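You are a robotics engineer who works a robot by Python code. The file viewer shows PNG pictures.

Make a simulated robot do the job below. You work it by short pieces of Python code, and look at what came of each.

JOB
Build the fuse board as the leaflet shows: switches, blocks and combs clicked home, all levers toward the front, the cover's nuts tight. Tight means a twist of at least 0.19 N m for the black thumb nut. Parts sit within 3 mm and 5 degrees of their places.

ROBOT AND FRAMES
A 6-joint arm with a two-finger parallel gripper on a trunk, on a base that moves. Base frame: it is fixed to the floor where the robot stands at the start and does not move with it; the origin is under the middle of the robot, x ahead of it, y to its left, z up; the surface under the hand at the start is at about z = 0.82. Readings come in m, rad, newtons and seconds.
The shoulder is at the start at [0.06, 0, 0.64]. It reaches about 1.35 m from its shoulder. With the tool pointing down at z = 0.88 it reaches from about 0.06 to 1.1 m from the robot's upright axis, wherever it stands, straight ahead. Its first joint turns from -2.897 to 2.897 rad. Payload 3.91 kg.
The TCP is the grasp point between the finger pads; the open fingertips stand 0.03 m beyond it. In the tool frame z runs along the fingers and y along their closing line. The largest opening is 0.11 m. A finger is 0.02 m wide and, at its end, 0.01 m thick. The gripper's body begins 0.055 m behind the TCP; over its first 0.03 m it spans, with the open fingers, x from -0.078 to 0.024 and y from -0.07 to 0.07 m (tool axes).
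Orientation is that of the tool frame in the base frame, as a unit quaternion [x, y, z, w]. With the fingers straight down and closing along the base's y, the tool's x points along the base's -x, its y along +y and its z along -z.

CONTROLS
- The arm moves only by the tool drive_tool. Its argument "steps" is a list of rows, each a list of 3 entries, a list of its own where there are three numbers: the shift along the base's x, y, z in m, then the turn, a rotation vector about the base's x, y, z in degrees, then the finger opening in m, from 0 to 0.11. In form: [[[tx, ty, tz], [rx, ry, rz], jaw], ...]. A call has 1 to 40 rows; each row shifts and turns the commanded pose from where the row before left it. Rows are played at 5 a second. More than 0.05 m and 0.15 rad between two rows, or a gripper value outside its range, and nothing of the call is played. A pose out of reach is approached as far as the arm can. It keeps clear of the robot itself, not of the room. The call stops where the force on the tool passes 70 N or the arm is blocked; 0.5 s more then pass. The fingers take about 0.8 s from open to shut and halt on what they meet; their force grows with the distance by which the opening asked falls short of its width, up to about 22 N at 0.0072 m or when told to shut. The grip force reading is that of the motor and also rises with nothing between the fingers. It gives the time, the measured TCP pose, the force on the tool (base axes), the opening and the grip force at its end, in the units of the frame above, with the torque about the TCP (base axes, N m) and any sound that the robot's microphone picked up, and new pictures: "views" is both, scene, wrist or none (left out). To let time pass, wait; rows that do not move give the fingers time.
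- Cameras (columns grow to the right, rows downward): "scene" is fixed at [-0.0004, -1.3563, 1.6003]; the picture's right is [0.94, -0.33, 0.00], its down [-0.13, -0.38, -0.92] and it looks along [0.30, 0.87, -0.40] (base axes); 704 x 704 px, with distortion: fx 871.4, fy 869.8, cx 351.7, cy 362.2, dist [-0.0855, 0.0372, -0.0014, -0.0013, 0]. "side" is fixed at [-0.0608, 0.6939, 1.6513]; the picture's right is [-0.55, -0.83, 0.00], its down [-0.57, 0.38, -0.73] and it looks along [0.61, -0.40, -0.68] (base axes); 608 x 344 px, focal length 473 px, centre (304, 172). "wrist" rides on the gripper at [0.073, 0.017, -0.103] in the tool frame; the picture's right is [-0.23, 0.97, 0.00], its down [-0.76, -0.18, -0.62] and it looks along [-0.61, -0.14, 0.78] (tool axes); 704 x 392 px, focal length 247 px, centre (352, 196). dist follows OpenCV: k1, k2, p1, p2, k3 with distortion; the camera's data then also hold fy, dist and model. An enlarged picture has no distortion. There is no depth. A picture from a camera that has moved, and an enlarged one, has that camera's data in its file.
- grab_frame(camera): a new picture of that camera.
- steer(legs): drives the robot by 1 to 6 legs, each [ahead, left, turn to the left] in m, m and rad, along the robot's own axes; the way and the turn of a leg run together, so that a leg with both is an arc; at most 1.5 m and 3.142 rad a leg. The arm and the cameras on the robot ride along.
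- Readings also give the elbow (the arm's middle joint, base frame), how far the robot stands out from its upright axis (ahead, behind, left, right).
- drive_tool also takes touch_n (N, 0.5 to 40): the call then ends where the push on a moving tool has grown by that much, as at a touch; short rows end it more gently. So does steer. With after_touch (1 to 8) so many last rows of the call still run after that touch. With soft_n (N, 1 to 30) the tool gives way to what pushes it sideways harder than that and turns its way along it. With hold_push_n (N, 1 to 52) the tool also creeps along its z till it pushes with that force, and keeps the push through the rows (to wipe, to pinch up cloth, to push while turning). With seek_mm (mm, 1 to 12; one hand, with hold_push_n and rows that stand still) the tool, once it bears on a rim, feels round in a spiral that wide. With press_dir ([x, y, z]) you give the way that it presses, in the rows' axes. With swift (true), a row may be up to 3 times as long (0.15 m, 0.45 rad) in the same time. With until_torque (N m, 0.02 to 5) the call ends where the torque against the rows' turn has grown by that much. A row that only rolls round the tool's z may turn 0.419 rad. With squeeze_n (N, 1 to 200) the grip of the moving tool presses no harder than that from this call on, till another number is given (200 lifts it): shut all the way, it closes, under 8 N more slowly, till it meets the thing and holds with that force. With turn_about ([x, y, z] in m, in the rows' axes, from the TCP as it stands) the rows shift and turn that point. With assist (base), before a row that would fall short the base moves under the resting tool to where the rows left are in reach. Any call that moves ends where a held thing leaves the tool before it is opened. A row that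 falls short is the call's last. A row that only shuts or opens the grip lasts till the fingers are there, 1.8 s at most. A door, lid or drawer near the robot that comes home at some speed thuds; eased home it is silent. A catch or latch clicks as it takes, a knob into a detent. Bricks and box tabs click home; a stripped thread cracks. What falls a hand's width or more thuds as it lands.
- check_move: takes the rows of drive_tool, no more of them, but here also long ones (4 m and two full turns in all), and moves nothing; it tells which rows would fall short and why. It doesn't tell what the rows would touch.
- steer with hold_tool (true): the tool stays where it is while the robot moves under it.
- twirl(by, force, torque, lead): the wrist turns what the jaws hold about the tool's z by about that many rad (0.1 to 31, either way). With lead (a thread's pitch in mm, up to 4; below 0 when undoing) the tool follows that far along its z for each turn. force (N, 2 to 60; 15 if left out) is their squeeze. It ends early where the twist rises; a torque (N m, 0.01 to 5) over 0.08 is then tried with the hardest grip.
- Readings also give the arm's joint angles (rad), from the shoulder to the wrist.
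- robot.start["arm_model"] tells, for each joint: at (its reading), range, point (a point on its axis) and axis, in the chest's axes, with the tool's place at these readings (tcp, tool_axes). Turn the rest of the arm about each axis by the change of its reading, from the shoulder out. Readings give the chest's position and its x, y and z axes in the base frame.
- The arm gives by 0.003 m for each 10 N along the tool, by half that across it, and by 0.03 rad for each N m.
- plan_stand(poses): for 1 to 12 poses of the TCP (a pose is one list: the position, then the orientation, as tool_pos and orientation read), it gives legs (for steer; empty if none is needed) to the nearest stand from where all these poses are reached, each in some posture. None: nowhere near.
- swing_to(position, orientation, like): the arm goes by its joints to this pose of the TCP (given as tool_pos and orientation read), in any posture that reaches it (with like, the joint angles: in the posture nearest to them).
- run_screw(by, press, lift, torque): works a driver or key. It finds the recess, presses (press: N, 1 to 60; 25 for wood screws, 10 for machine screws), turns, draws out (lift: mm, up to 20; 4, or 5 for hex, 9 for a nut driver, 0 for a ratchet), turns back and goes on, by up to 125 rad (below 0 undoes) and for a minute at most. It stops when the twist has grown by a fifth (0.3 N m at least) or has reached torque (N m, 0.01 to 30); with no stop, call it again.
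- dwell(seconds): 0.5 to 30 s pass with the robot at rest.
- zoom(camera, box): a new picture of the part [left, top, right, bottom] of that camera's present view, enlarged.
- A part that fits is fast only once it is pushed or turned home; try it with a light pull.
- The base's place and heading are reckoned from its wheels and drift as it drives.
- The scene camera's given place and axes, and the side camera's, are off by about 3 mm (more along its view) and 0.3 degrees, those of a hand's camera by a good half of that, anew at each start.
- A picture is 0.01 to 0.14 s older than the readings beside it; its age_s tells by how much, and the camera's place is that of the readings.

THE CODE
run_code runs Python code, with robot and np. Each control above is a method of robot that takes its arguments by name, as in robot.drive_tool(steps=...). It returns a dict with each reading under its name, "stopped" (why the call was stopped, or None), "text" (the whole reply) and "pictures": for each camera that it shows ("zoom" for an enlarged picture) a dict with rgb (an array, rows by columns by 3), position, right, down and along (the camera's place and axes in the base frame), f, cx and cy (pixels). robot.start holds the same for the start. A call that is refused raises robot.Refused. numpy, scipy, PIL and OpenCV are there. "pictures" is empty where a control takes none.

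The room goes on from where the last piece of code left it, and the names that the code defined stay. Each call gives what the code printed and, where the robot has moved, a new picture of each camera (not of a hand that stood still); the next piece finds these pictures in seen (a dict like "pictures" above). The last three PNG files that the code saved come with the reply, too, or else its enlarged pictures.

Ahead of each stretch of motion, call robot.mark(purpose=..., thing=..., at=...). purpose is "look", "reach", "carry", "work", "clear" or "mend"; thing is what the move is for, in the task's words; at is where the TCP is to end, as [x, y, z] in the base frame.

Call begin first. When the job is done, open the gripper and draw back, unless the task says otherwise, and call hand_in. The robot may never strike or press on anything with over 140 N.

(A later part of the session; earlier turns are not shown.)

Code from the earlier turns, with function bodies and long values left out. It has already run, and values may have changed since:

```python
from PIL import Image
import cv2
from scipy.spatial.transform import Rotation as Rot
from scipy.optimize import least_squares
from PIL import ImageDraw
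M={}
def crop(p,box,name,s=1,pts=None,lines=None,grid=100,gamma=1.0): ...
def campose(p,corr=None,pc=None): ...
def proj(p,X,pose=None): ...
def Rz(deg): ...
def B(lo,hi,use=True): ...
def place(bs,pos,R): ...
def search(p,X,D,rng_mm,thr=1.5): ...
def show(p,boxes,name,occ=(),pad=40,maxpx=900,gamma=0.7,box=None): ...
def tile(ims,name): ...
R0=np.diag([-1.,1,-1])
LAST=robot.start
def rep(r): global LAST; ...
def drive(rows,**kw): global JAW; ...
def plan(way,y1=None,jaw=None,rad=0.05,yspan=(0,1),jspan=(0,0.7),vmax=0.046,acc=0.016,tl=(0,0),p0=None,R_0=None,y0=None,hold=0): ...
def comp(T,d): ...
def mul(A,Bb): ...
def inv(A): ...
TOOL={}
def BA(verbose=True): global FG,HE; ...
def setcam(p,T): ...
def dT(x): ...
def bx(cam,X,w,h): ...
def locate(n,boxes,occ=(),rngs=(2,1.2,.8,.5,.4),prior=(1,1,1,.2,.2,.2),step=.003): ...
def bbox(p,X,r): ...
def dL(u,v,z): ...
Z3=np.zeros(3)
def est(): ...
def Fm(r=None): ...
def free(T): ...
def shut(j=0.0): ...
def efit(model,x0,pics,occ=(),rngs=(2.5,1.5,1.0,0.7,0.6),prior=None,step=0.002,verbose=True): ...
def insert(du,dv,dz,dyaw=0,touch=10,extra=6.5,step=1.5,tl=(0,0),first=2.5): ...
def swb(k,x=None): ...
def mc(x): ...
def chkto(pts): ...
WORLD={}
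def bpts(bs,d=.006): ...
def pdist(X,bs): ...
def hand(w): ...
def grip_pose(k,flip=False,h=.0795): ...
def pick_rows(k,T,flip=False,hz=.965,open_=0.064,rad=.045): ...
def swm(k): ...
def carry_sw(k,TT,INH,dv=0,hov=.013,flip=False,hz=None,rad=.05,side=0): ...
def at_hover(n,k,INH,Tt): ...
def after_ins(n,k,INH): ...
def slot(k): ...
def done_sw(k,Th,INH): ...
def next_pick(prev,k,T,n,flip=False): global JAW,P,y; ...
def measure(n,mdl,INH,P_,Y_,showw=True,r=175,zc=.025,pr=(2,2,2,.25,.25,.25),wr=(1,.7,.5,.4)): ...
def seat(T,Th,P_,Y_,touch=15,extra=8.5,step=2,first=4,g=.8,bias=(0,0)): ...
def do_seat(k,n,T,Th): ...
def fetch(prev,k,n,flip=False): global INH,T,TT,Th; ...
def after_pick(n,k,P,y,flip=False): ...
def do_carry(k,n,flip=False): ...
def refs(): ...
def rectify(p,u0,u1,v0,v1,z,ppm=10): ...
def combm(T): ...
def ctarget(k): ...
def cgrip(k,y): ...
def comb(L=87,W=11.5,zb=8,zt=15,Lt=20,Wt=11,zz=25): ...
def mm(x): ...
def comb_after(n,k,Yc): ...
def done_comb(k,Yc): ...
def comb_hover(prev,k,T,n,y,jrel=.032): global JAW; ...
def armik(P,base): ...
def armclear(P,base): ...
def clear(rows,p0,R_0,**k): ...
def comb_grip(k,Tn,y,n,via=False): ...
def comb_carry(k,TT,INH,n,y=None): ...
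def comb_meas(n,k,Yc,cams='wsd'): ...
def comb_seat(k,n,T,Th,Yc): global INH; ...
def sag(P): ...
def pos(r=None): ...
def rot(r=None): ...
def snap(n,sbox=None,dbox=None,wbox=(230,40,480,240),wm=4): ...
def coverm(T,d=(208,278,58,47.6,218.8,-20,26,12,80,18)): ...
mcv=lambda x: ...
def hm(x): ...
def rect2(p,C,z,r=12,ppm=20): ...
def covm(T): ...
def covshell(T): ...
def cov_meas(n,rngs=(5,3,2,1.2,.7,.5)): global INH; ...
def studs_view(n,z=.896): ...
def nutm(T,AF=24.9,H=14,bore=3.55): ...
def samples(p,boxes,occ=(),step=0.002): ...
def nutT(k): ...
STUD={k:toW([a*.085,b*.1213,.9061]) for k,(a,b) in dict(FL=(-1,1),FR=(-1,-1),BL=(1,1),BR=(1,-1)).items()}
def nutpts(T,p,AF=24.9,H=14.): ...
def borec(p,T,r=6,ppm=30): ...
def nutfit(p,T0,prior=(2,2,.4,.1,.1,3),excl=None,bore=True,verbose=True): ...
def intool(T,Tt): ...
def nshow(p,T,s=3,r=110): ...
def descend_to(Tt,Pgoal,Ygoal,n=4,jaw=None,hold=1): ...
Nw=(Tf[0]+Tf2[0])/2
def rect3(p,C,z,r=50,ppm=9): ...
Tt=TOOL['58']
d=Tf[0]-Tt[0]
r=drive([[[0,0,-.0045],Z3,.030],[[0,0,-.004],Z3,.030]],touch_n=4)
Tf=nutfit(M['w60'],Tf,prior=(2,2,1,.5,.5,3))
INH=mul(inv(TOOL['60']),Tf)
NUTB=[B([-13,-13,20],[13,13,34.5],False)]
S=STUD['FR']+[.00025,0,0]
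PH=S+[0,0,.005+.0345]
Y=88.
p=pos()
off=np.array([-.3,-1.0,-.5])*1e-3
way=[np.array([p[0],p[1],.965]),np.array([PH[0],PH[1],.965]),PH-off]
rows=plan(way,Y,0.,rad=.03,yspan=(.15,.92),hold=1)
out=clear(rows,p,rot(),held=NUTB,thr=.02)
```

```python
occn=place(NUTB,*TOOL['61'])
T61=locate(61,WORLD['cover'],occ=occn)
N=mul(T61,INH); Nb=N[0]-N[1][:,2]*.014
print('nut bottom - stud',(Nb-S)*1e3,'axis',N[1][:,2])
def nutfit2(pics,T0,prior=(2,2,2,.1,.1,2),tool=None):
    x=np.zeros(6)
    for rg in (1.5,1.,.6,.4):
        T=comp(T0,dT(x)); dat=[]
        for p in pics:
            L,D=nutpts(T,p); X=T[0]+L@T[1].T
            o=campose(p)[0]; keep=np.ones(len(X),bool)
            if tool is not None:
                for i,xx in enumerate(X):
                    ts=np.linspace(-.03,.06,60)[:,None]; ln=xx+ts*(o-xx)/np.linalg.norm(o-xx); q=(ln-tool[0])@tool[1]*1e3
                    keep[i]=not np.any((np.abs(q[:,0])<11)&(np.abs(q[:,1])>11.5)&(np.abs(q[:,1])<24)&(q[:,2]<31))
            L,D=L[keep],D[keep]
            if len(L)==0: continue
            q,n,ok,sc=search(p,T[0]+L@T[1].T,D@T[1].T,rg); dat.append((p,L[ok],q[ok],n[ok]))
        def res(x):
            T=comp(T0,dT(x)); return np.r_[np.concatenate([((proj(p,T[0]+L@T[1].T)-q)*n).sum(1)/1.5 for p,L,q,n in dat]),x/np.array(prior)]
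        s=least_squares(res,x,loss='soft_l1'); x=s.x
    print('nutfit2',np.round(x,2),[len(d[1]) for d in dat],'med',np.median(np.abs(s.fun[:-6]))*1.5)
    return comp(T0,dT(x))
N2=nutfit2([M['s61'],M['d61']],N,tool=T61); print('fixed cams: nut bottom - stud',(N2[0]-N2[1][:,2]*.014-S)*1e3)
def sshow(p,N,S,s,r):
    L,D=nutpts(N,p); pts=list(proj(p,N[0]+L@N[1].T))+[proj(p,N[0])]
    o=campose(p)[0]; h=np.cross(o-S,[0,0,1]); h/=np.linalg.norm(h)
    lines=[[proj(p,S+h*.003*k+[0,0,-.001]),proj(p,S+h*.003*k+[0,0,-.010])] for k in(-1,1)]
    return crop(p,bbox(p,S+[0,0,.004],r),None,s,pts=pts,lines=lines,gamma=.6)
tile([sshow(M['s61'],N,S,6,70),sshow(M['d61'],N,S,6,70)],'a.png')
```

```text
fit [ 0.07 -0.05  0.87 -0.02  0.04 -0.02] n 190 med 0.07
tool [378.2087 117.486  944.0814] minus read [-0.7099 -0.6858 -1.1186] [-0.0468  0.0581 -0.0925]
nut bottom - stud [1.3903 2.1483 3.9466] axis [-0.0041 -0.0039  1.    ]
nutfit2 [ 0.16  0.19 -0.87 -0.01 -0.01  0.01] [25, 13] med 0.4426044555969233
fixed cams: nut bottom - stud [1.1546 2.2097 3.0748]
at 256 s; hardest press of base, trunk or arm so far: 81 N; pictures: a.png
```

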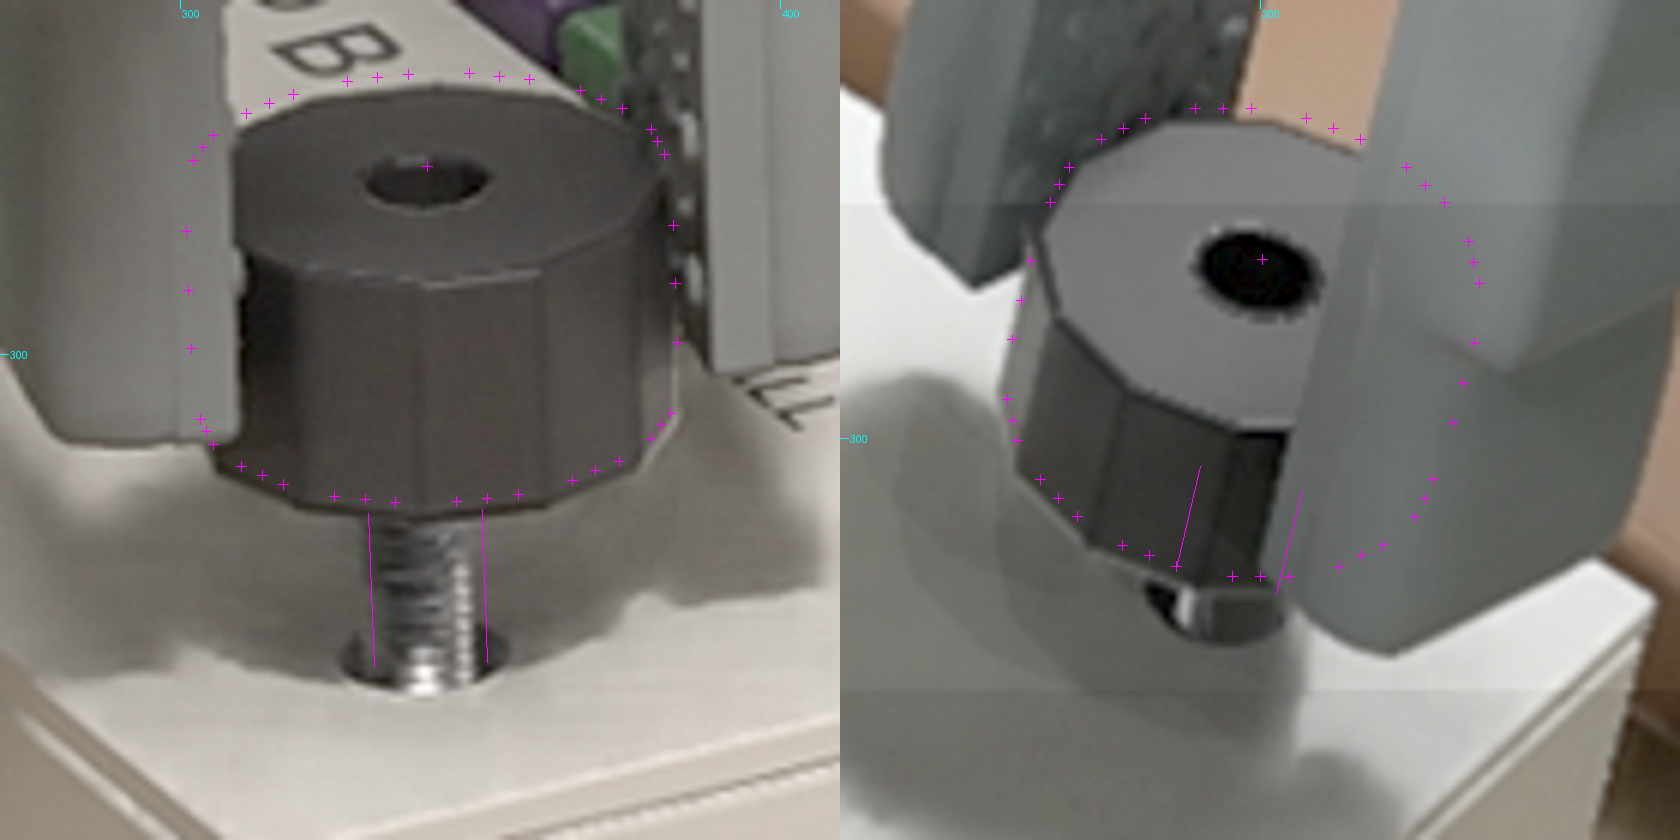

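```python
S=STUD['FR']+[.00005,0,0]
INH=(INH[0]+[0,0,.0007],INH[1])
def nutstate(n,S,fixed=True,show_=True):
    n=str(n); occn=place(NUTB,*TOOL[n]); T=locate(n,WORLD['cover'],occ=occn); N=mul(T,INH); Nb=N[0]-N[1][:,2]*.014
    print('wrist: nut bottom - stud',np.round((Nb-S)*1e3,2),'axis',np.round(np.degrees(N[1][:2,2]),2))
    N2=None
    if fixed:
        N2=nutfit2([M[c+n] for c in fixed] if isinstance(fixed,str) else [M['s'+n],M['d'+n]],N,tool=T); print('fixed: nut bottom - stud',np.round((N2[0]-N2[1][:,2]*.014-S)*1e3,2))
        if show_: tile([sshow(M[c+n],N,S,5,70) for c in 'sd' if c+n in M],'a.png')
    return T,N,N2
rv=Rot.from_matrix(Rz(88)@R0@T61[1].T).as_rotvec(degrees=True); rv[2]=0; print(rv)
drive([[[-.0009,-.0013,-.0004],rv*.5,0],[[-.0005,-.0008,-.001],rv*.3,0],[Z3,Z3,0]])
snap(62,sbox=bx('scene',S,60,60),dbox=bx('side',S,50,50),wbox=(180,20,530,240))
T,N,N2=nutstate(62,S)
```

```text
[-0.1945  0.028   0.    ]
t=256.4 pos [378.0112 116.0749 943.3   ] yaw 87.64 tilt [ 0.24 -0.09] F [0.7, -0.6, -0.5] M [0.02, 0.01, 0.01] w 0.0244 ff 21.7 stop None ["joints allow a turn about the tool's z of: [4.712, -1.047]", 'hardest press of base, trunk or arm so far: 81 N', 'stops so far: 1']
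fit [-0.02  1.02  0.48 -0.07  0.03 -0.03] n 180 med 0.08
tool [377.2527 115.2759 942.9926] minus read [-0.7585 -0.799  -0.3074] [-0.0291  0.034   0.0507]
wrist: nut bottom - stud [ 0.65 -0.05  2.16] axis [-0.26 -0.24]
nutfit2 [ 0.15  0.19 -0.1  -0.01 -0.01 -0.35] [25, 13] med 0.45714160298552303
fixed: nut bottom - stud [0.42 0.01 2.06]
at 256 s; hardest press of base, trunk or arm so far: 81 N; pictures: scene, wrist, side, a.png
```

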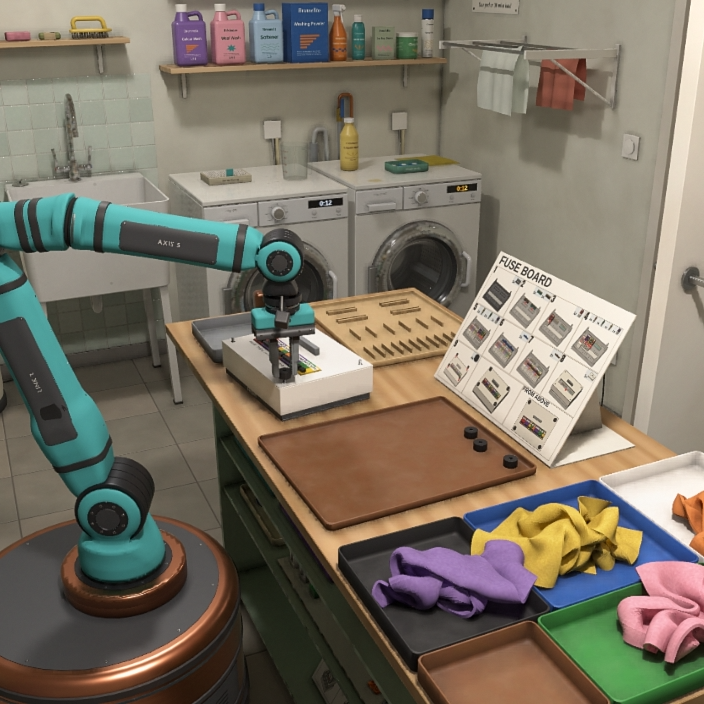

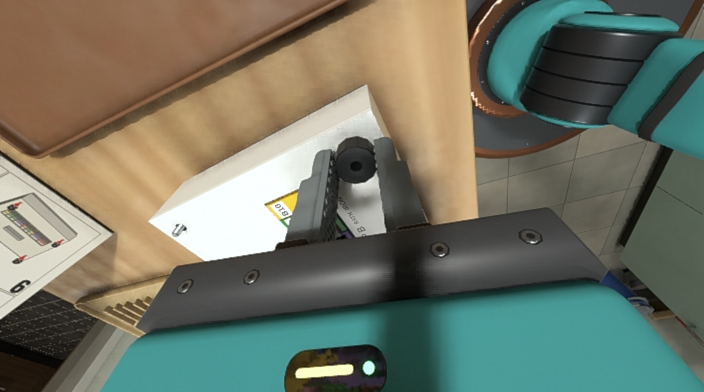

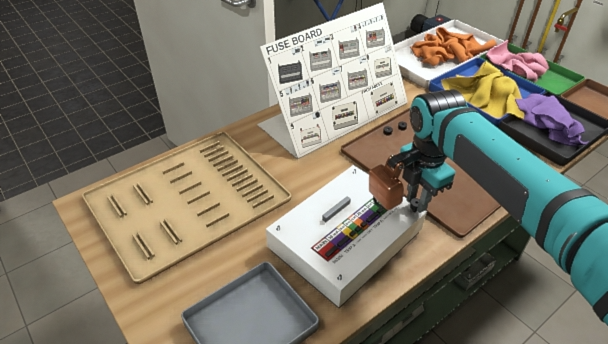

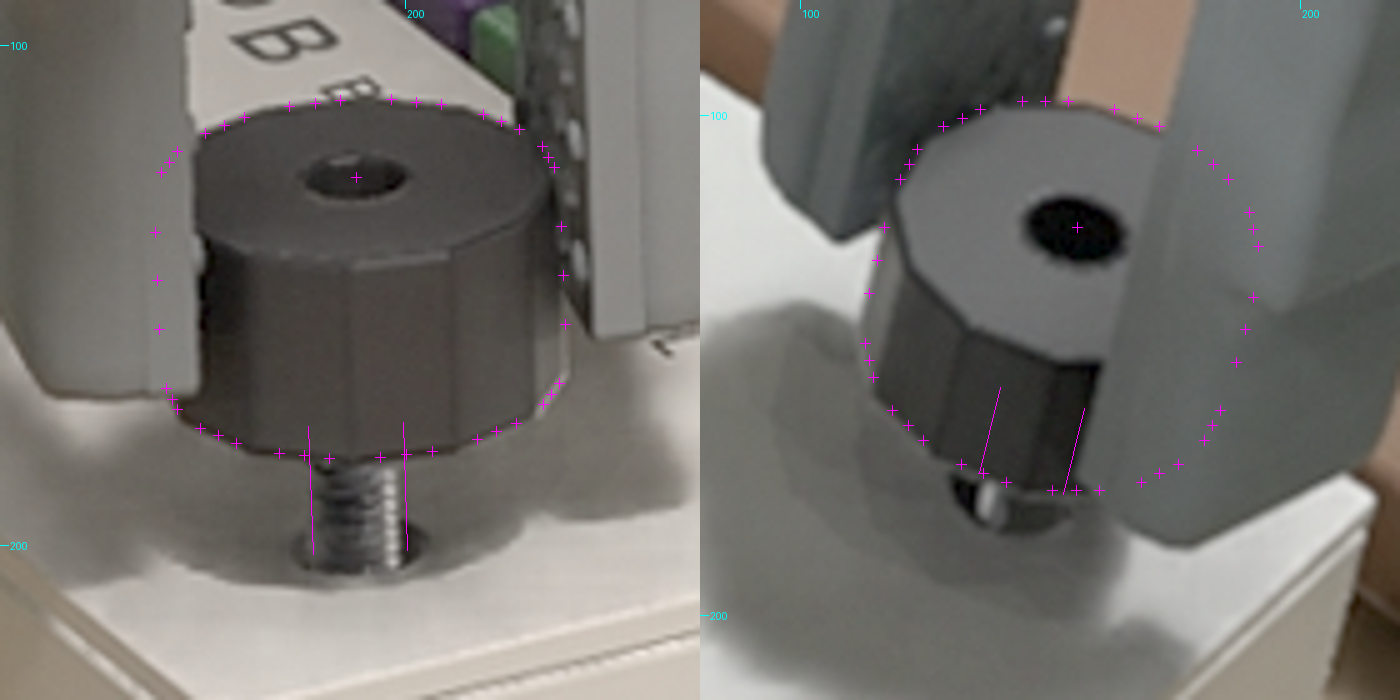

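```python
r=drive([[[-.0004,0,-.001],Z3,0]]+[[[0,0,-.001],Z3,0]]*6,touch_n=3)
snap(63,sbox=bx('scene',S,60,60),dbox=bx('side',S,50,50),wbox=(180,20,530,240))
T,N,N2=nutstate(63,S)
```

```text
t=258.3 pos [376.9099 115.6787 936.6   ] yaw 87.64 tilt [ 0.24 -0.09] F [-0.2, -0.4, 0.3] M [-0.02, 0.01, 0.01] w 0.0234 ff 22.6 stop None ["joints allow a turn about the tool's z of: [4.712, -1.047]", 'hardest press of base, trunk or arm so far: 81 N', 'stops so far: 1']
fit [ 0.34  0.49  0.25  0.03  0.05 -0.06] n 172 med 0.09
tool [376.5029 114.5869 936.6485] minus read [-0.407  -1.0918  0.0485] [-0.0577  0.0336  0.0301]
wrist: nut bottom - stud [-0.1  -0.75 -4.19] axis [-0.26 -0.21]
nutfit2 [ 0.31 -0.33  0.56 -0.01 -0.02 -0.54] [23, 14] med 0.5495543991164393
fixed: nut bottom - stud [ 0.05 -0.33 -3.62]
at 258 s; hardest press of base, trunk or arm so far: 81 N; pictures: scene, wrist, side, a.png
```

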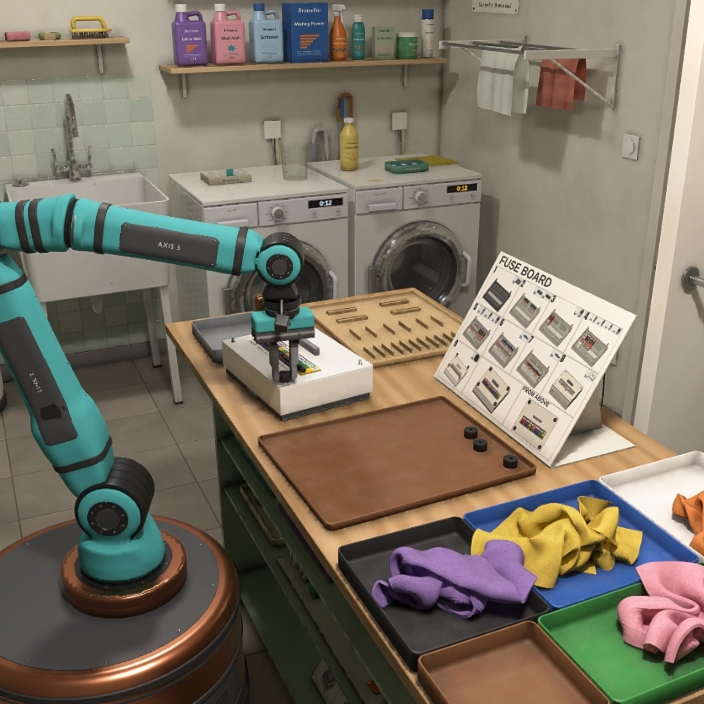

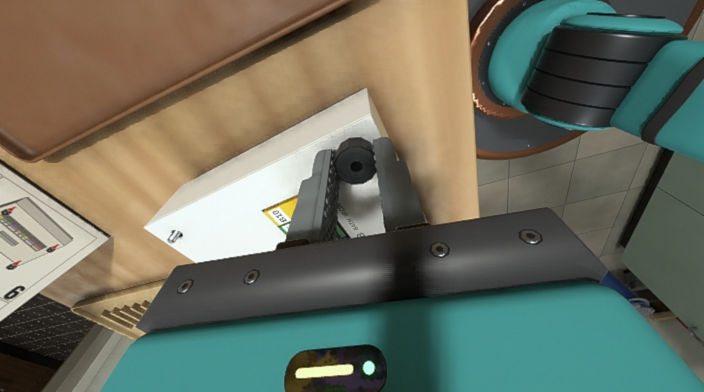

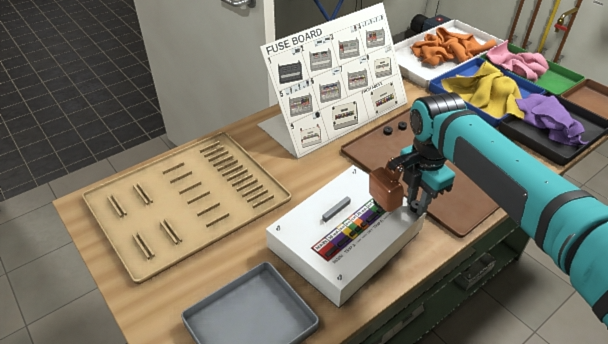

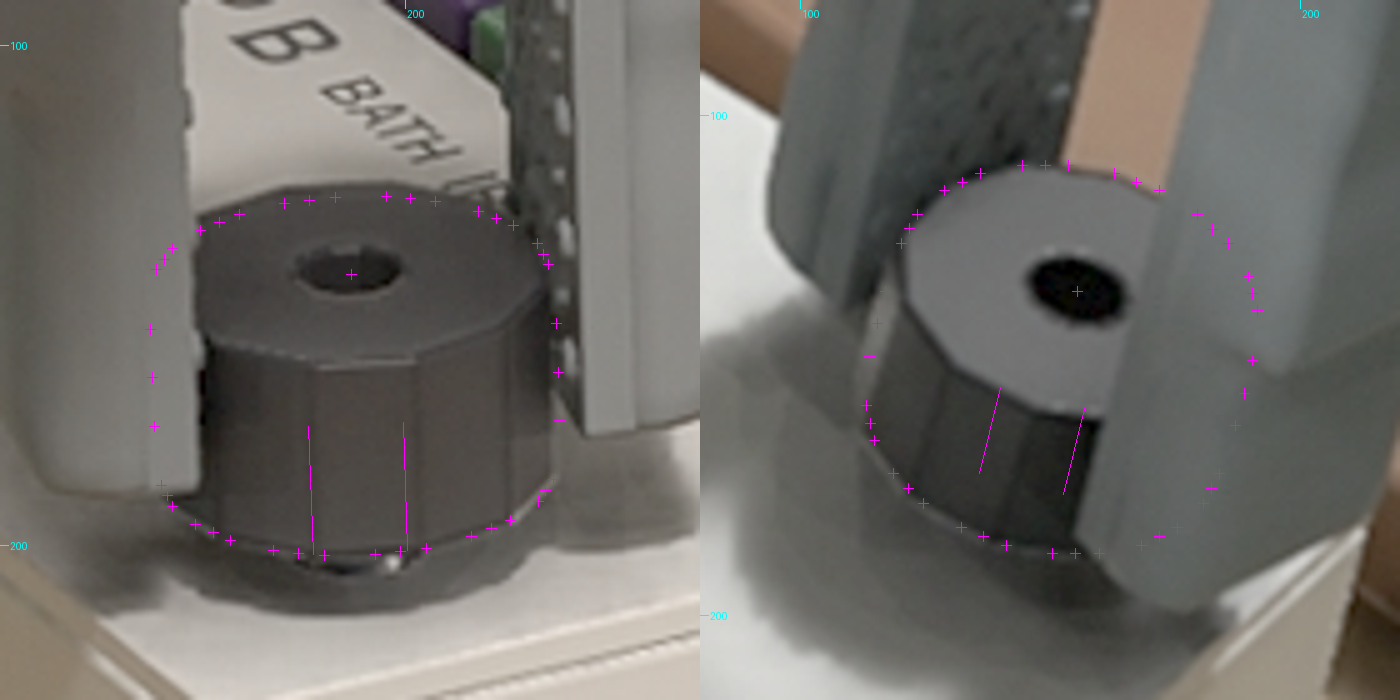

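```python
snap('63b',wbox=(290,110,420,230),wm=6)
setcam(M['w63b'],mul(TOOL['63'],HE))
best=None
for a in (0,10,20):
    Nf=nutfit(M['w63b'],comp(N,dT([0,0,0,0,0,a])),prior=(2,2,1,2,2,10)); print(a,(Nf[0]-S)*1e3,intool(Nf,TOOL['63']),np.degrees(Nf[1][:2,2]))
tile([crop(M['w60'],[200,100,600,500],None,2,gamma=.55),crop(M['w63b'],[200,100,600,500],None,2,gamma=.55)],'a.png')
print(LAST['text'])
```

```text
nutfit [-0.17 -0.35  0.77  0.07 -3.45 -6.56] n 40 med px 0.67 bore (array([2.01, 0.75]), np.float64(2.94))
0 [ 0.2187 -0.7989 10.5828] (array([-0.1 , -0.21, 19.97]), np.float64(7.18)) [ 1.1949 -3.3391]
nutfit [-0.18 -0.39  0.63 -0.99 -3.38 10.58] n 37 med px 0.63 bore (array([1.92, 0.78]), np.float64(2.93))
10 [ 0.2491 -0.7175 10.4464] (array([-0.18, -0.24, 20.1 ]), np.float64(10.0)) [ 1.2814 -3.3668]
nutfit [-0.28 -0.43  0.57 -1.21 -3.43  2.89] n 40 med px 0.67 bore (array([1.16, 0.87]), np.float64(2.95))
20 [ 0.3319 -0.6903 10.389 ] (array([-0.21, -0.32, 20.16]), np.float64(7.69)) [ 1.5072 -3.3833]
clock: 258.3
tool_pos: [0.3775, 0.1171, 0.9366]
orientation: [-0.694, 0.72, 0.001, 0.002]
force: [-0.2, -0.4, 0.3]
moment: [-0.02, 0.01, 0.01]
grip_width: 0.0234
finger_force: 22.6
joint angles: [0.305, -0.41, 0.0, 2.173, 0.003, 1.379, -1.84]
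elbow: [-0.1426, 0.2771, 1.2003]
joints allow a turn about the tool's z of: [4.712, -1.047]
robot x, y, heading: [-0.0195, 0.2215, 0.005]
stands out: [0.454, 0.305, 0.305, 0.305]
chest position: [0.0412, 0.2221, 0.6394]
chest axes: [[1.0, 0.0017, -0.001], [-0.0017, 1.0, 0.0], [0.001, 0.0, 1.0]]
hardest press of base, trunk or arm so far: 81 N
stops so far: 1
at 258 s; hardest press of base, trunk or arm so far: 81 N; pictures: a.png
```

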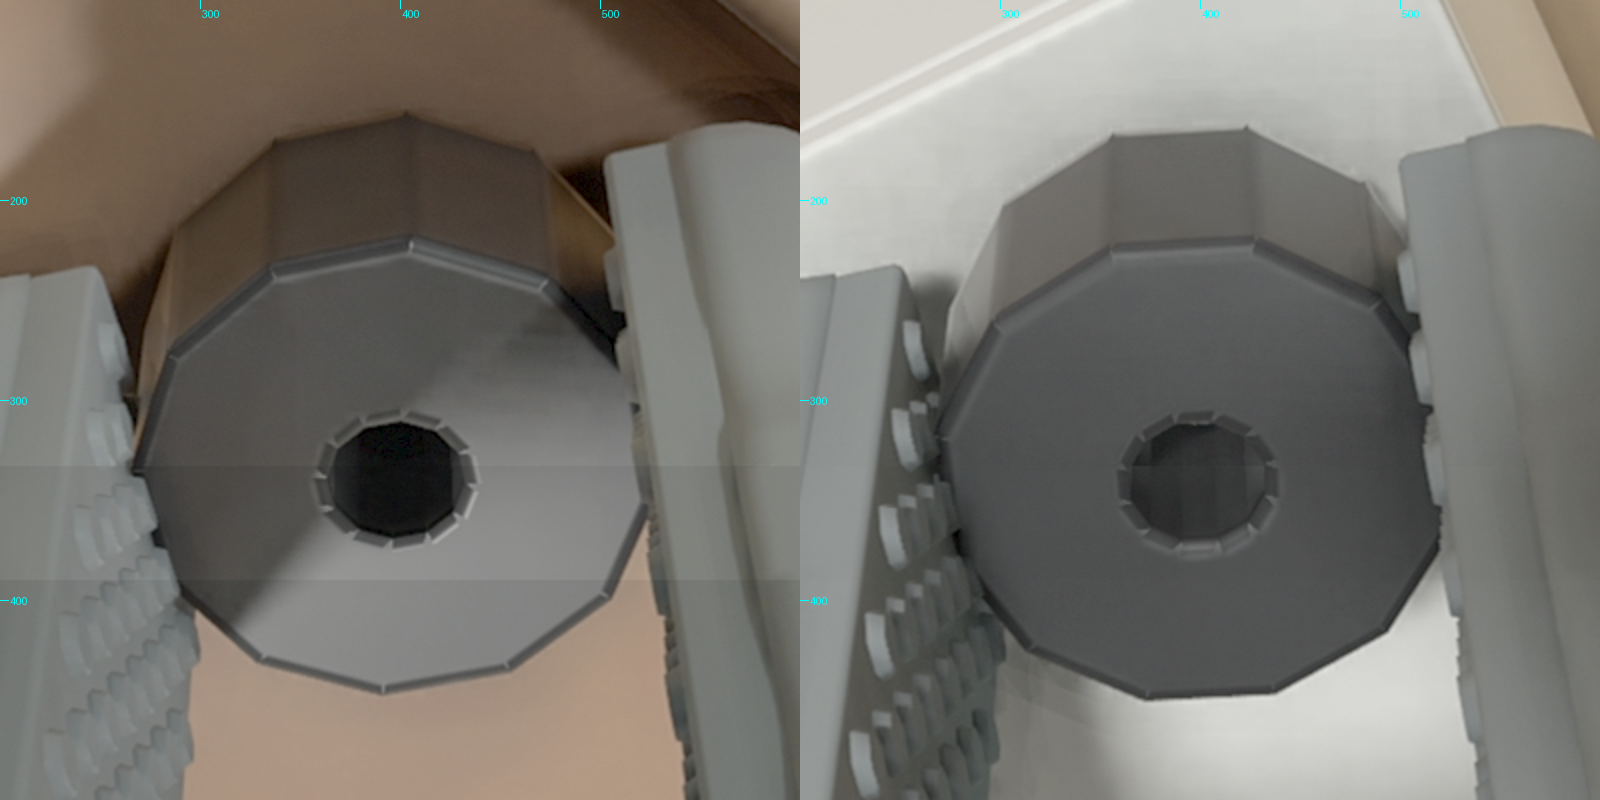

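```python
r=drive([[[0,.0009,-.0003],Z3,0]]+[[[0,0,-.001],Z3,0]]*6,touch_n=3)
def nutlook(n,S,N0,fixed='s'):
    snap(n,sbox=bx('scene',S,60,60),dbox=bx('side',S,50,50),wbox=(180,20,530,240)); n=str(n)
    T=locate(n,WORLD['cover'],occ=place(NUTB,*TOOL[n])); print('tool - stud',np.round((T[0]-S)*1e3,2),'tilt',np.round(np.degrees(T[1][:2,2]),2))
    best=None
    for a in (0,10,20):
        Nf=nutfit(M['w'+n],comp(mul(T,N0),dT([0,0,0,0,0,a])),prior=(2,2,1.5,2,2,10),verbose=False,bore=False)
        L,D=nutpts(Nf,M['w'+n]); q,nn,ok,sc=search(M['w'+n],Nf[0]+L@Nf[1].T,D@Nf[1].T,.5); e=np.mean(np.minimum(np.abs(((proj(M['w'+n],Nf[0]+L@Nf[1].T)-q)*nn).sum(1)),1.5))
        if best is None or e<best[0]: best=(e,Nf)
    Nf=best[1]; print('nut: e %.2f'%best[0],'bottom over cover',np.round((Nf[0]-Nf[1][:,2]*.014-[S[0],S[1],.896])*1e3,2),'in tool',intool(Nf,T),'lean',np.round(np.degrees(Nf[1][:2,2]),2))
    tile([nshow(M['w'+n],Nf,s=2.5,r=130)]+[sshow(M[c+n],Nf,S,4.6,70) for c in 'sd'],'a.png')
    return T,Nf
T,Nf=nutlook(64,S,INH)
```

```text
t=259.6 pos [376.7067 114.7794 935.2   ] yaw 87.64 tilt [ 0.16 -0.  ] F [0.3, -0.6, 0.3] M [-0.01, 0.03, -0.04] w 0.0234 ff 22.7 stop stopped in row 4: the force on the tool changed by as much as was asked; the commanded pose now lies on the row's line, as far along as the tool got ["joints allow a turn about the tool's z of: [4.712, -1.047]", 'hardest press of base, trunk or arm so far: 81 N', 'stops so far: 1', "stopped in row 4: the force on the tool changed by as much as was asked; the commanded pose now lies on the row's line, as far along as the tool got"]
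fit [ 0.05 -0.09  0.4   0.02  0.08 -0.01] n 165 med 0.08
tool [376.2204 114.8841 935.0351] minus read [-0.4863  0.1047 -0.1649] [-0.0588 -0.0185 -0.0092]
tool - stud [-0.29 -0.66 28.94] tilt [0.02 0.1 ]
nut: e 0.49 bottom over cover [-0.33 -0.15  4.74] in tool (array([-0.54,  0.01, 20.3 ]), np.float64(7.62)) lean [0.23 0.26]
at 260 s; hardest press of base, trunk or arm so far: 81 N; pictures: scene, wrist, side, a.png
```

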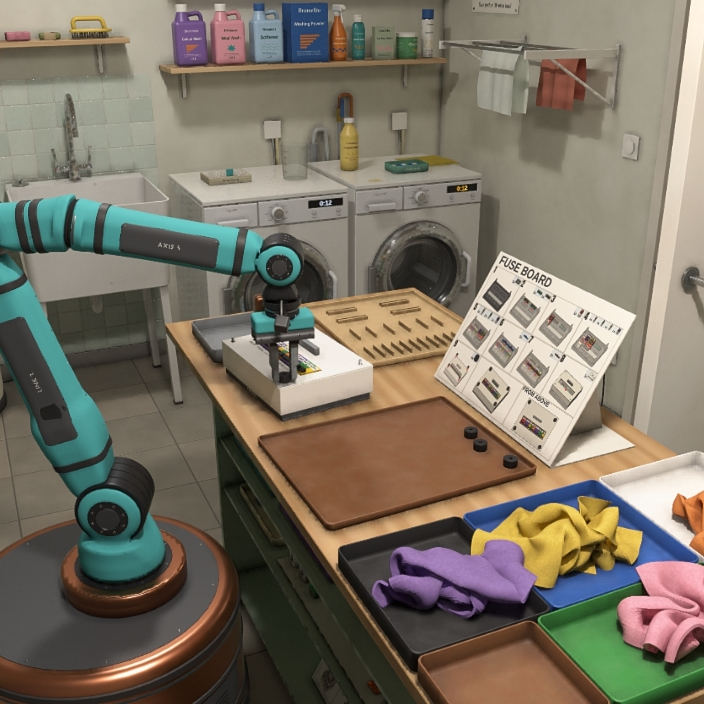

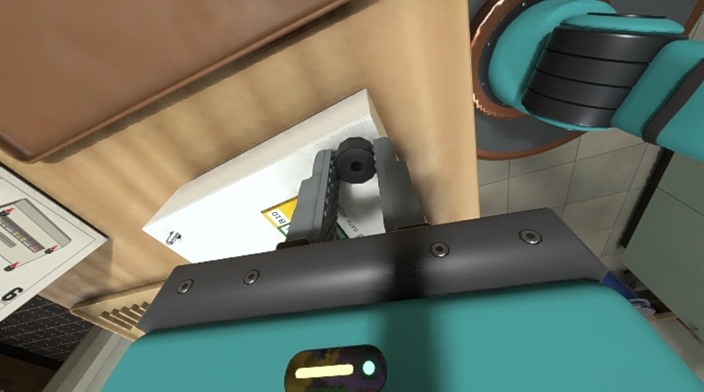

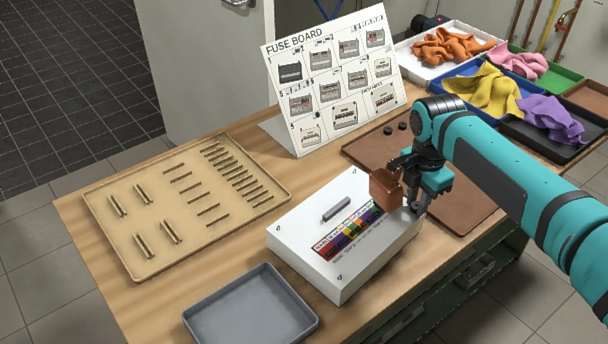

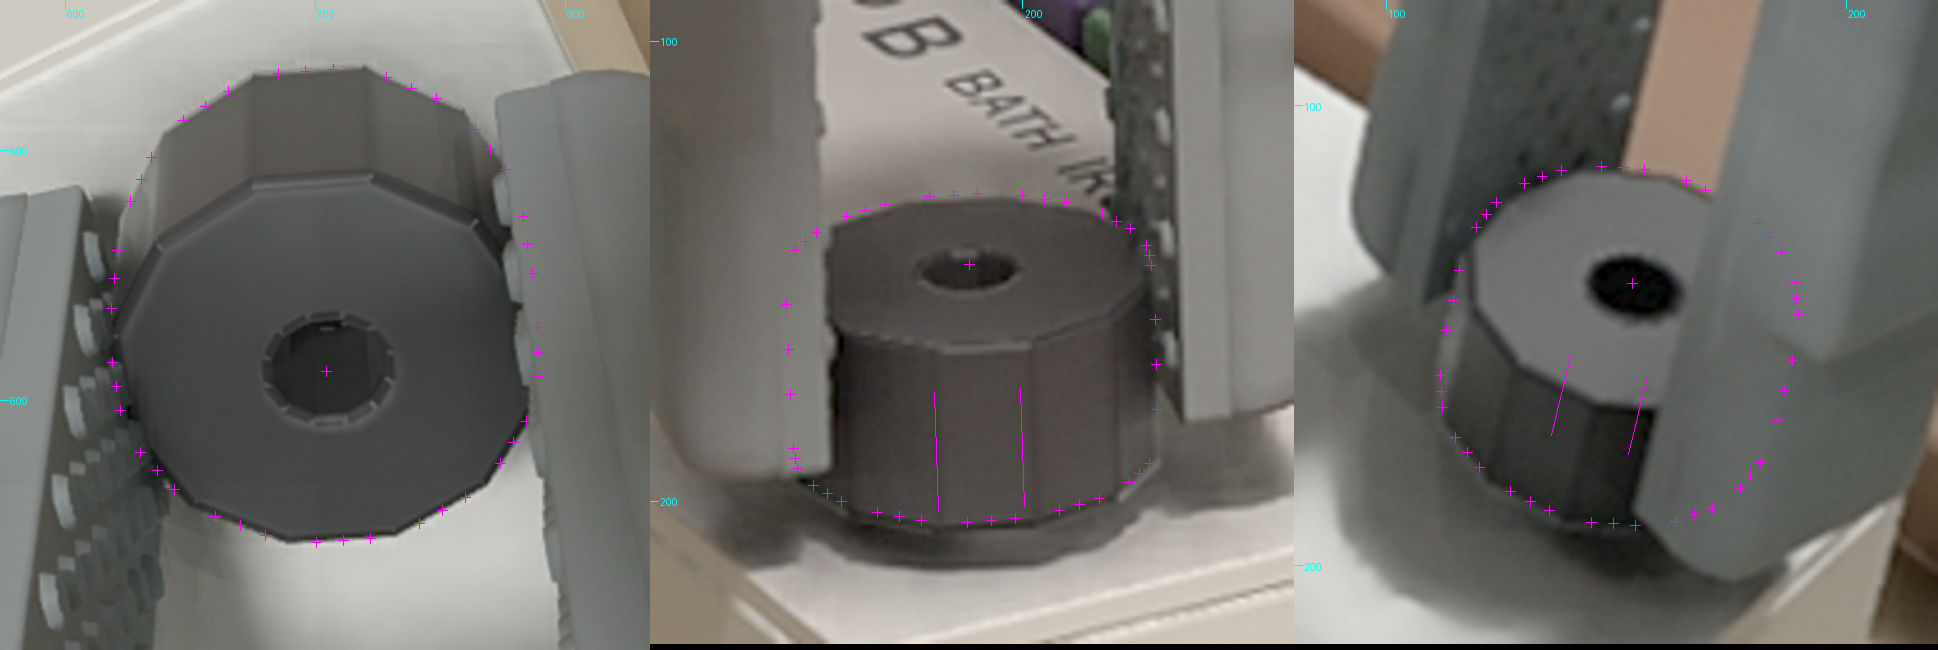

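```python
robot.mark(purpose='work',thing='black thumb nut',at=[float(S[0]),float(S[1]),.9305])
r=rep(robot.twirl(by=9.4,force=15,torque=.28,lead=1.0)); print(r['text'])
INH=(np.array([0,0,.0203]),INH[1])
T,Nf=nutlook(65,S,INH)
```

```text
t=288.4 pos [376.0137 116.7819 934.3   ] yaw -91.06 tilt [-0.   -0.16] F [-0.6, -0.2, 0.0] M [0.03, -0.03, -0.02] w 0.0375 ff 0.1 stop None ['mean force: [-0.09, -0.15, -0.06]', 'hardest press of base, trunk or arm so far: 81 N', 'stops so far: 1', 'fingers rolled: 9.407', 'strokes: 4']
clock: 288.4
tool_pos: [0.3766, 0.1182, 0.9343]
orientation: [0.712, 0.702, 0.001, 0.001]
force: [-0.6, -0.2, 0.0]
mean force: [-0.09, -0.15, -0.06]
moment: [0.03, -0.03, -0.02]
grip_width: 0.0375
finger_force: 0.1
joint angles: [0.3, -0.412, 0.0, 2.18, 0.0, 1.37, 1.285]
elbow: [-0.1469, 0.2783, 1.2038]
robot x, y, heading: [-0.0195, 0.2216, 0.005]
stands out: [0.453, 0.305, 0.305, 0.305]
chest position: [0.0412, 0.222, 0.6394]
chest axes: [[1.0, 0.0017, -0.001], [-0.0017, 1.0, 0.0], [0.001, 0.0, 1.0]]
hardest press of base, trunk or arm so far: 81 N
stops so far: 1
fingers rolled: 9.407
strokes: 4
fit [-0.35 -0.88 -0.7  -0.05  0.   -0.13] n 89 med 0.22
tool [376.1818 116.1166 934.748 ] minus read [ 0.1681 -0.6653  0.448 ] [-0.0788 -0.0131  0.1435]
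tool - stud [-0.33  0.58 28.65] tilt [ 0.18 -0.08]
nut: e 0.61 bottom over cover [-0.35  0.26  2.56] in tool (array([-0.39, -0.36, 22.19]), np.float64(8.56)) lean [-1.16 -0.42]
at 288 s; hardest press of base, trunk or arm so far: 81 N; pictures: scene, wrist, side, a.png
```

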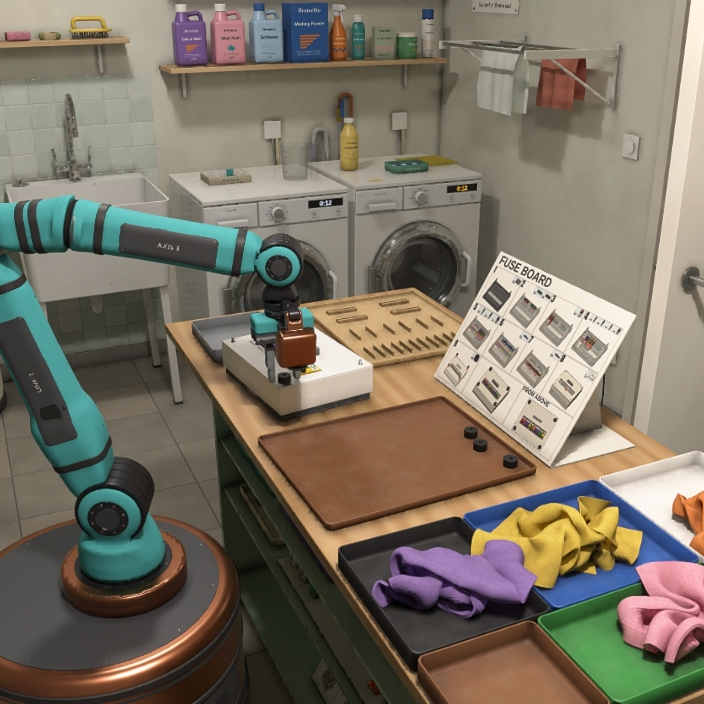

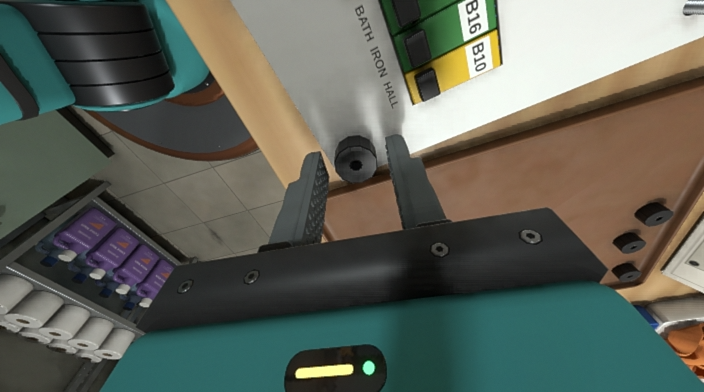

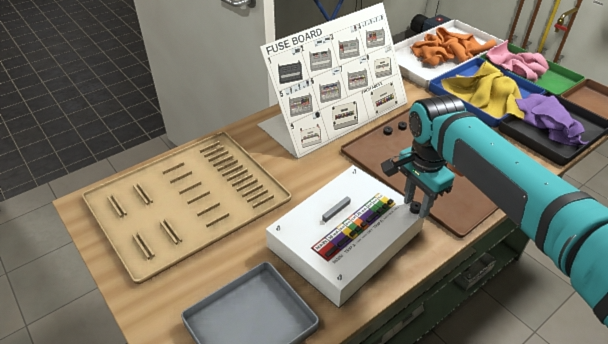

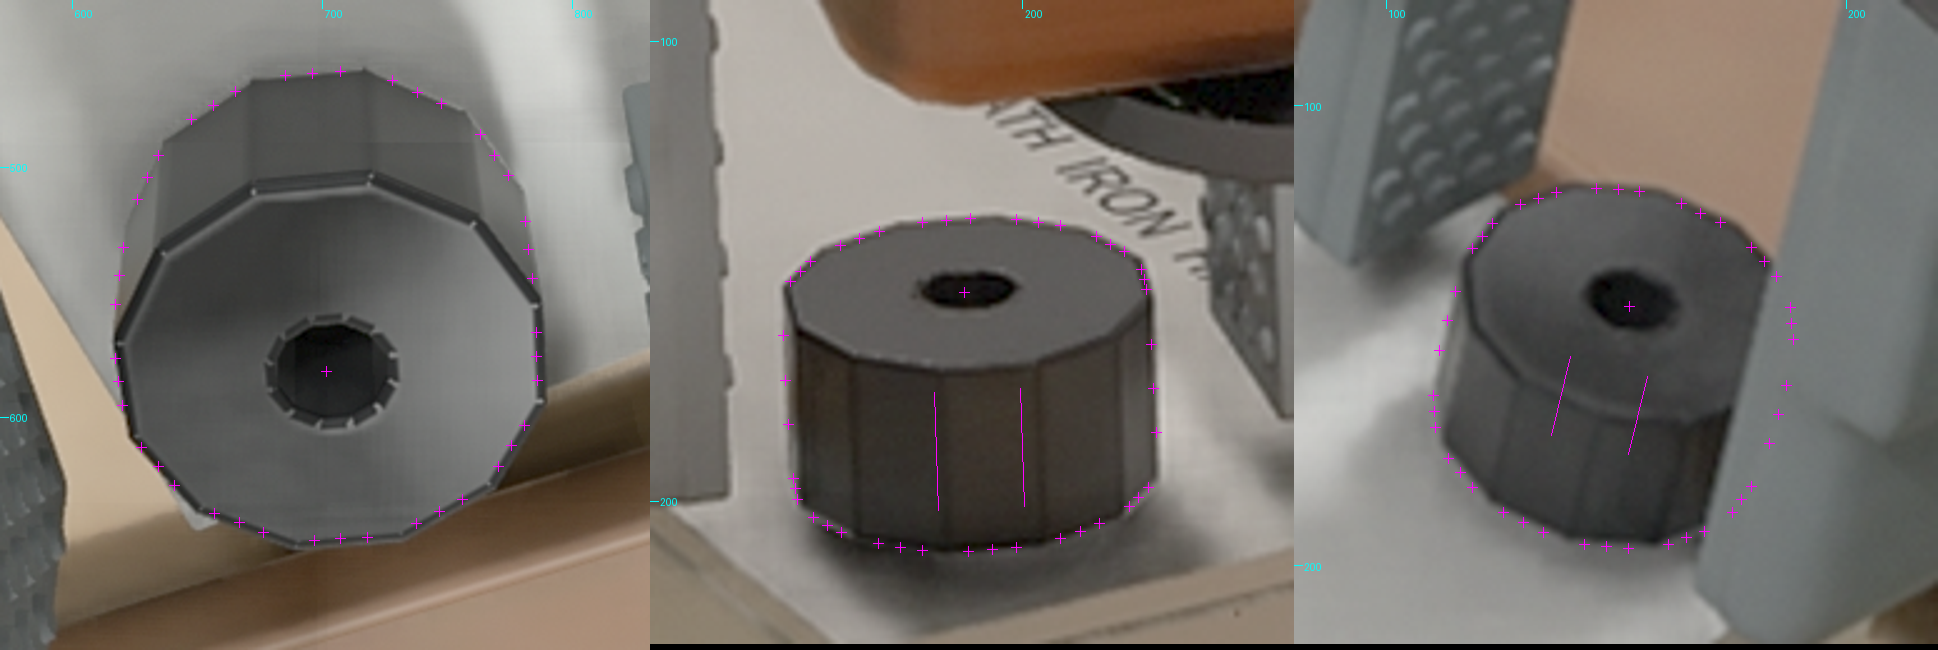

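```python
r=rep(robot.twirl(by=31,force=15,torque=.28,lead=1.0)); print(r['text'])
T,Nf=nutlook(66,S,(np.array([0,0,.0215]),INH[1]))
```

```text
t=354.0 pos [377.5196 118.4767 931.8   ] yaw -156.82 tilt [-0.42 -0.79] F [0.0, 1.0, -0.3] M [0.01, 0.01, 0.01] w 0.0375 ff 0.0 stop the twist at the wrist rose to the torque asked for ['mean force: [0.19, -0.13, -0.09]', 'hardest press of base, trunk or arm so far: 81 N', 'stops so far: 1', 'fingers rolled: 16.668', 'strokes: 7', 'stopped: the twist at the wrist rose to the torque asked for']
clock: 354.0
tool_pos: [0.3781, 0.1199, 0.9318]
orientation: [0.979, 0.203, 0.006, 0.005]
force: [0.0, 1.0, -0.3]
mean force: [0.19, -0.13, -0.09]
moment: [0.01, 0.01, 0.01]
grip_width: 0.0375
finger_force: 0.0
joint angles: [0.297, -0.417, 0.0, 2.185, -0.002, 1.356, 2.438]
elbow: [-0.1485, 0.2791, 1.1989]
robot x, y, heading: [-0.0195, 0.2216, 0.005]
stands out: [0.493, 0.305, 0.305, 0.305]
chest position: [0.0412, 0.222, 0.6394]
chest axes: [[1.0, 0.0018, -0.001], [-0.0018, 1.0, 0.0], [0.001, 0.0, 1.0]]
hardest press of base, trunk or arm so far: 81 N
stops so far: 1
fingers rolled: 16.668
strokes: 7
stopped: the twist at the wrist rose to the torque asked for
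fit [-1.21  0.11 -0.31  0.03 -0.03 -0.03] n 92 med 0.09
tool [376.4564 116.43   932.8618] minus read [-1.0632 -2.0467  1.0618] [0.0807 0.0512 0.0167]
tool - stud [-0.06  0.89 26.76] tilt [ 0.74 -0.34]
nut: e 0.35 bottom over cover [0.41 0.31 1.51] in tool (array([-0.13,  0.52, 21.36]), np.float64(-7.56)) lean [-0.47 -0.32]
at 354 s; hardest press of base, trunk or arm so far: 81 N; pictures: scene, wrist, side, a.png
```

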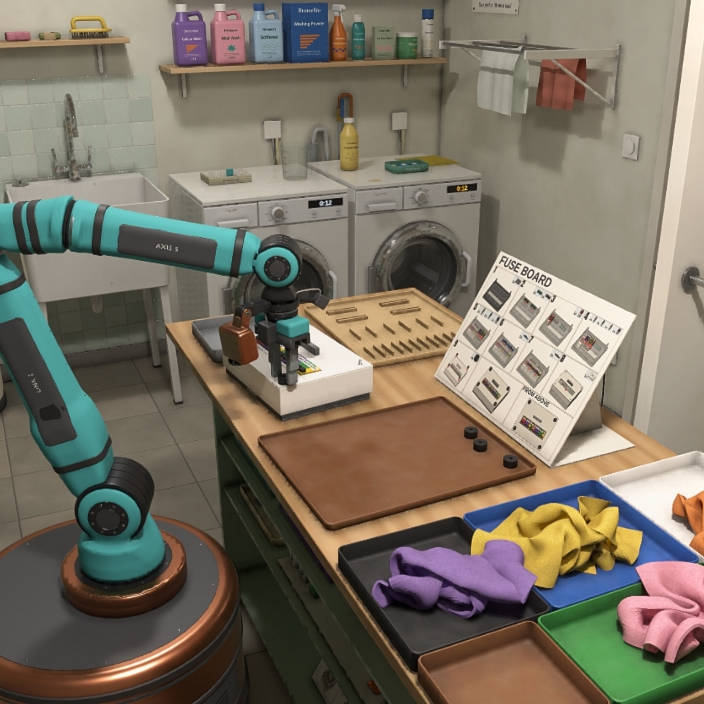

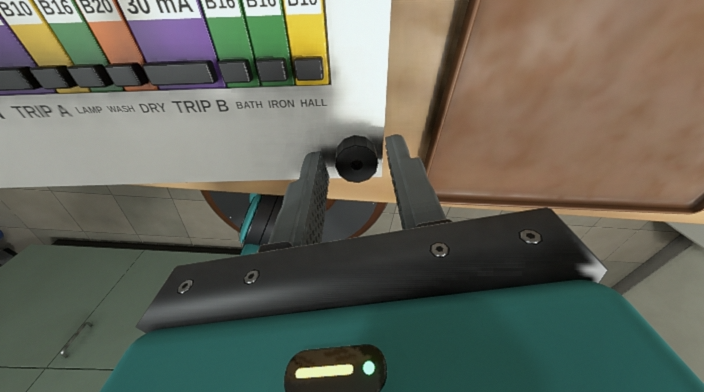

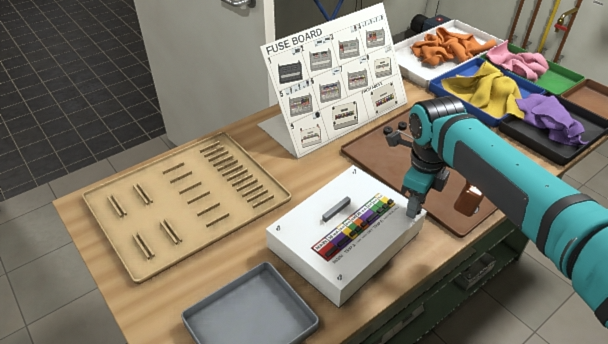

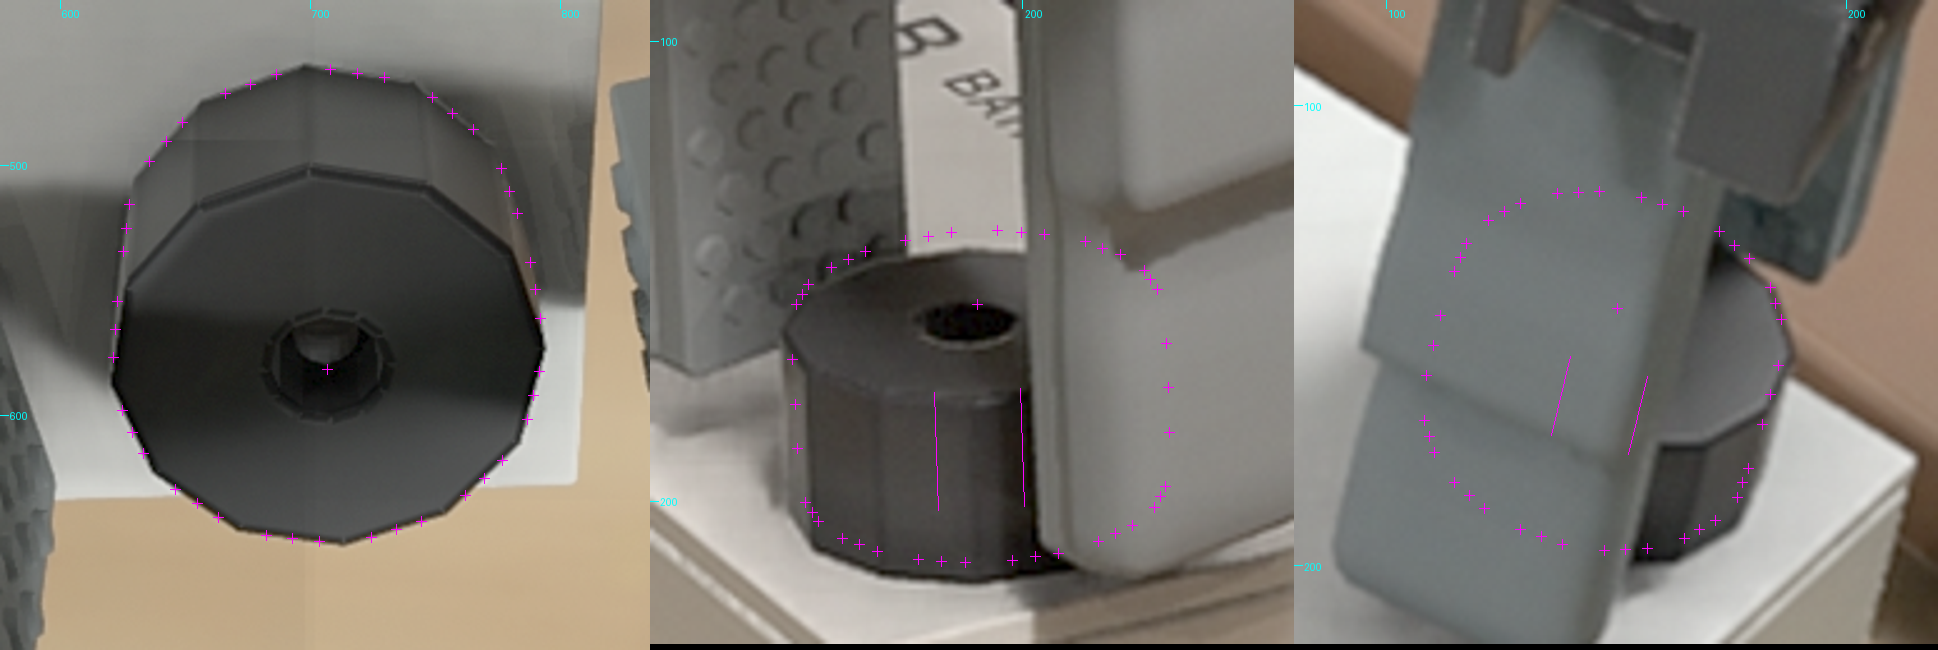

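```python
C3=np.array([.69,-.14,.836])
snap('66t',sbox=bx('scene',C3,130,110),dbox=bx('side',C3,100,90),wbox=None)
def rect4(p,C,z,r=100,ppm=4.5):
    U,V=np.meshgrid(np.arange(-r,r,1/ppm),np.arange(r,-r,-1/ppm))
    X=np.stack([C[0]+U/1e3,C[1]+V/1e3,np.full_like(U,z)],-1); uv=proj(p,X).astype(np.float32)-.5
    im=Image.fromarray((255*(cv2.remap(p['rgb'],uv[...,0],uv[...,1],cv2.INTER_CUBIC)/255.)**.7).astype(np.uint8)); d=ImageDraw.Draw(im)
    for i in range(-r,r+1,20):
        for j in range(-r,r+1,20):
            x,y=(i+r)*ppm,(r-j)*ppm; d.line([(x-3,y),(x+3,y)],fill=(0,255,255)); d.line([(x,y-3),(x,y+3)],fill=(0,255,255))
        d.text(((i+r)*ppm+2,2),str(int(round(C[0]*1e3+i))),fill=(0,255,255)); d.text((2,(r-i)*ppm+2),str(int(round(C[1]*1e3+i))),fill=(0,255,255))
    return im
tile([rect4(M['s66t'],C3,.836),rect4(M['d66t'],C3,.836)],'a.png')
```

```text
at 354 s; hardest press of base, trunk or arm so far: 81 N; pictures: a.png
```

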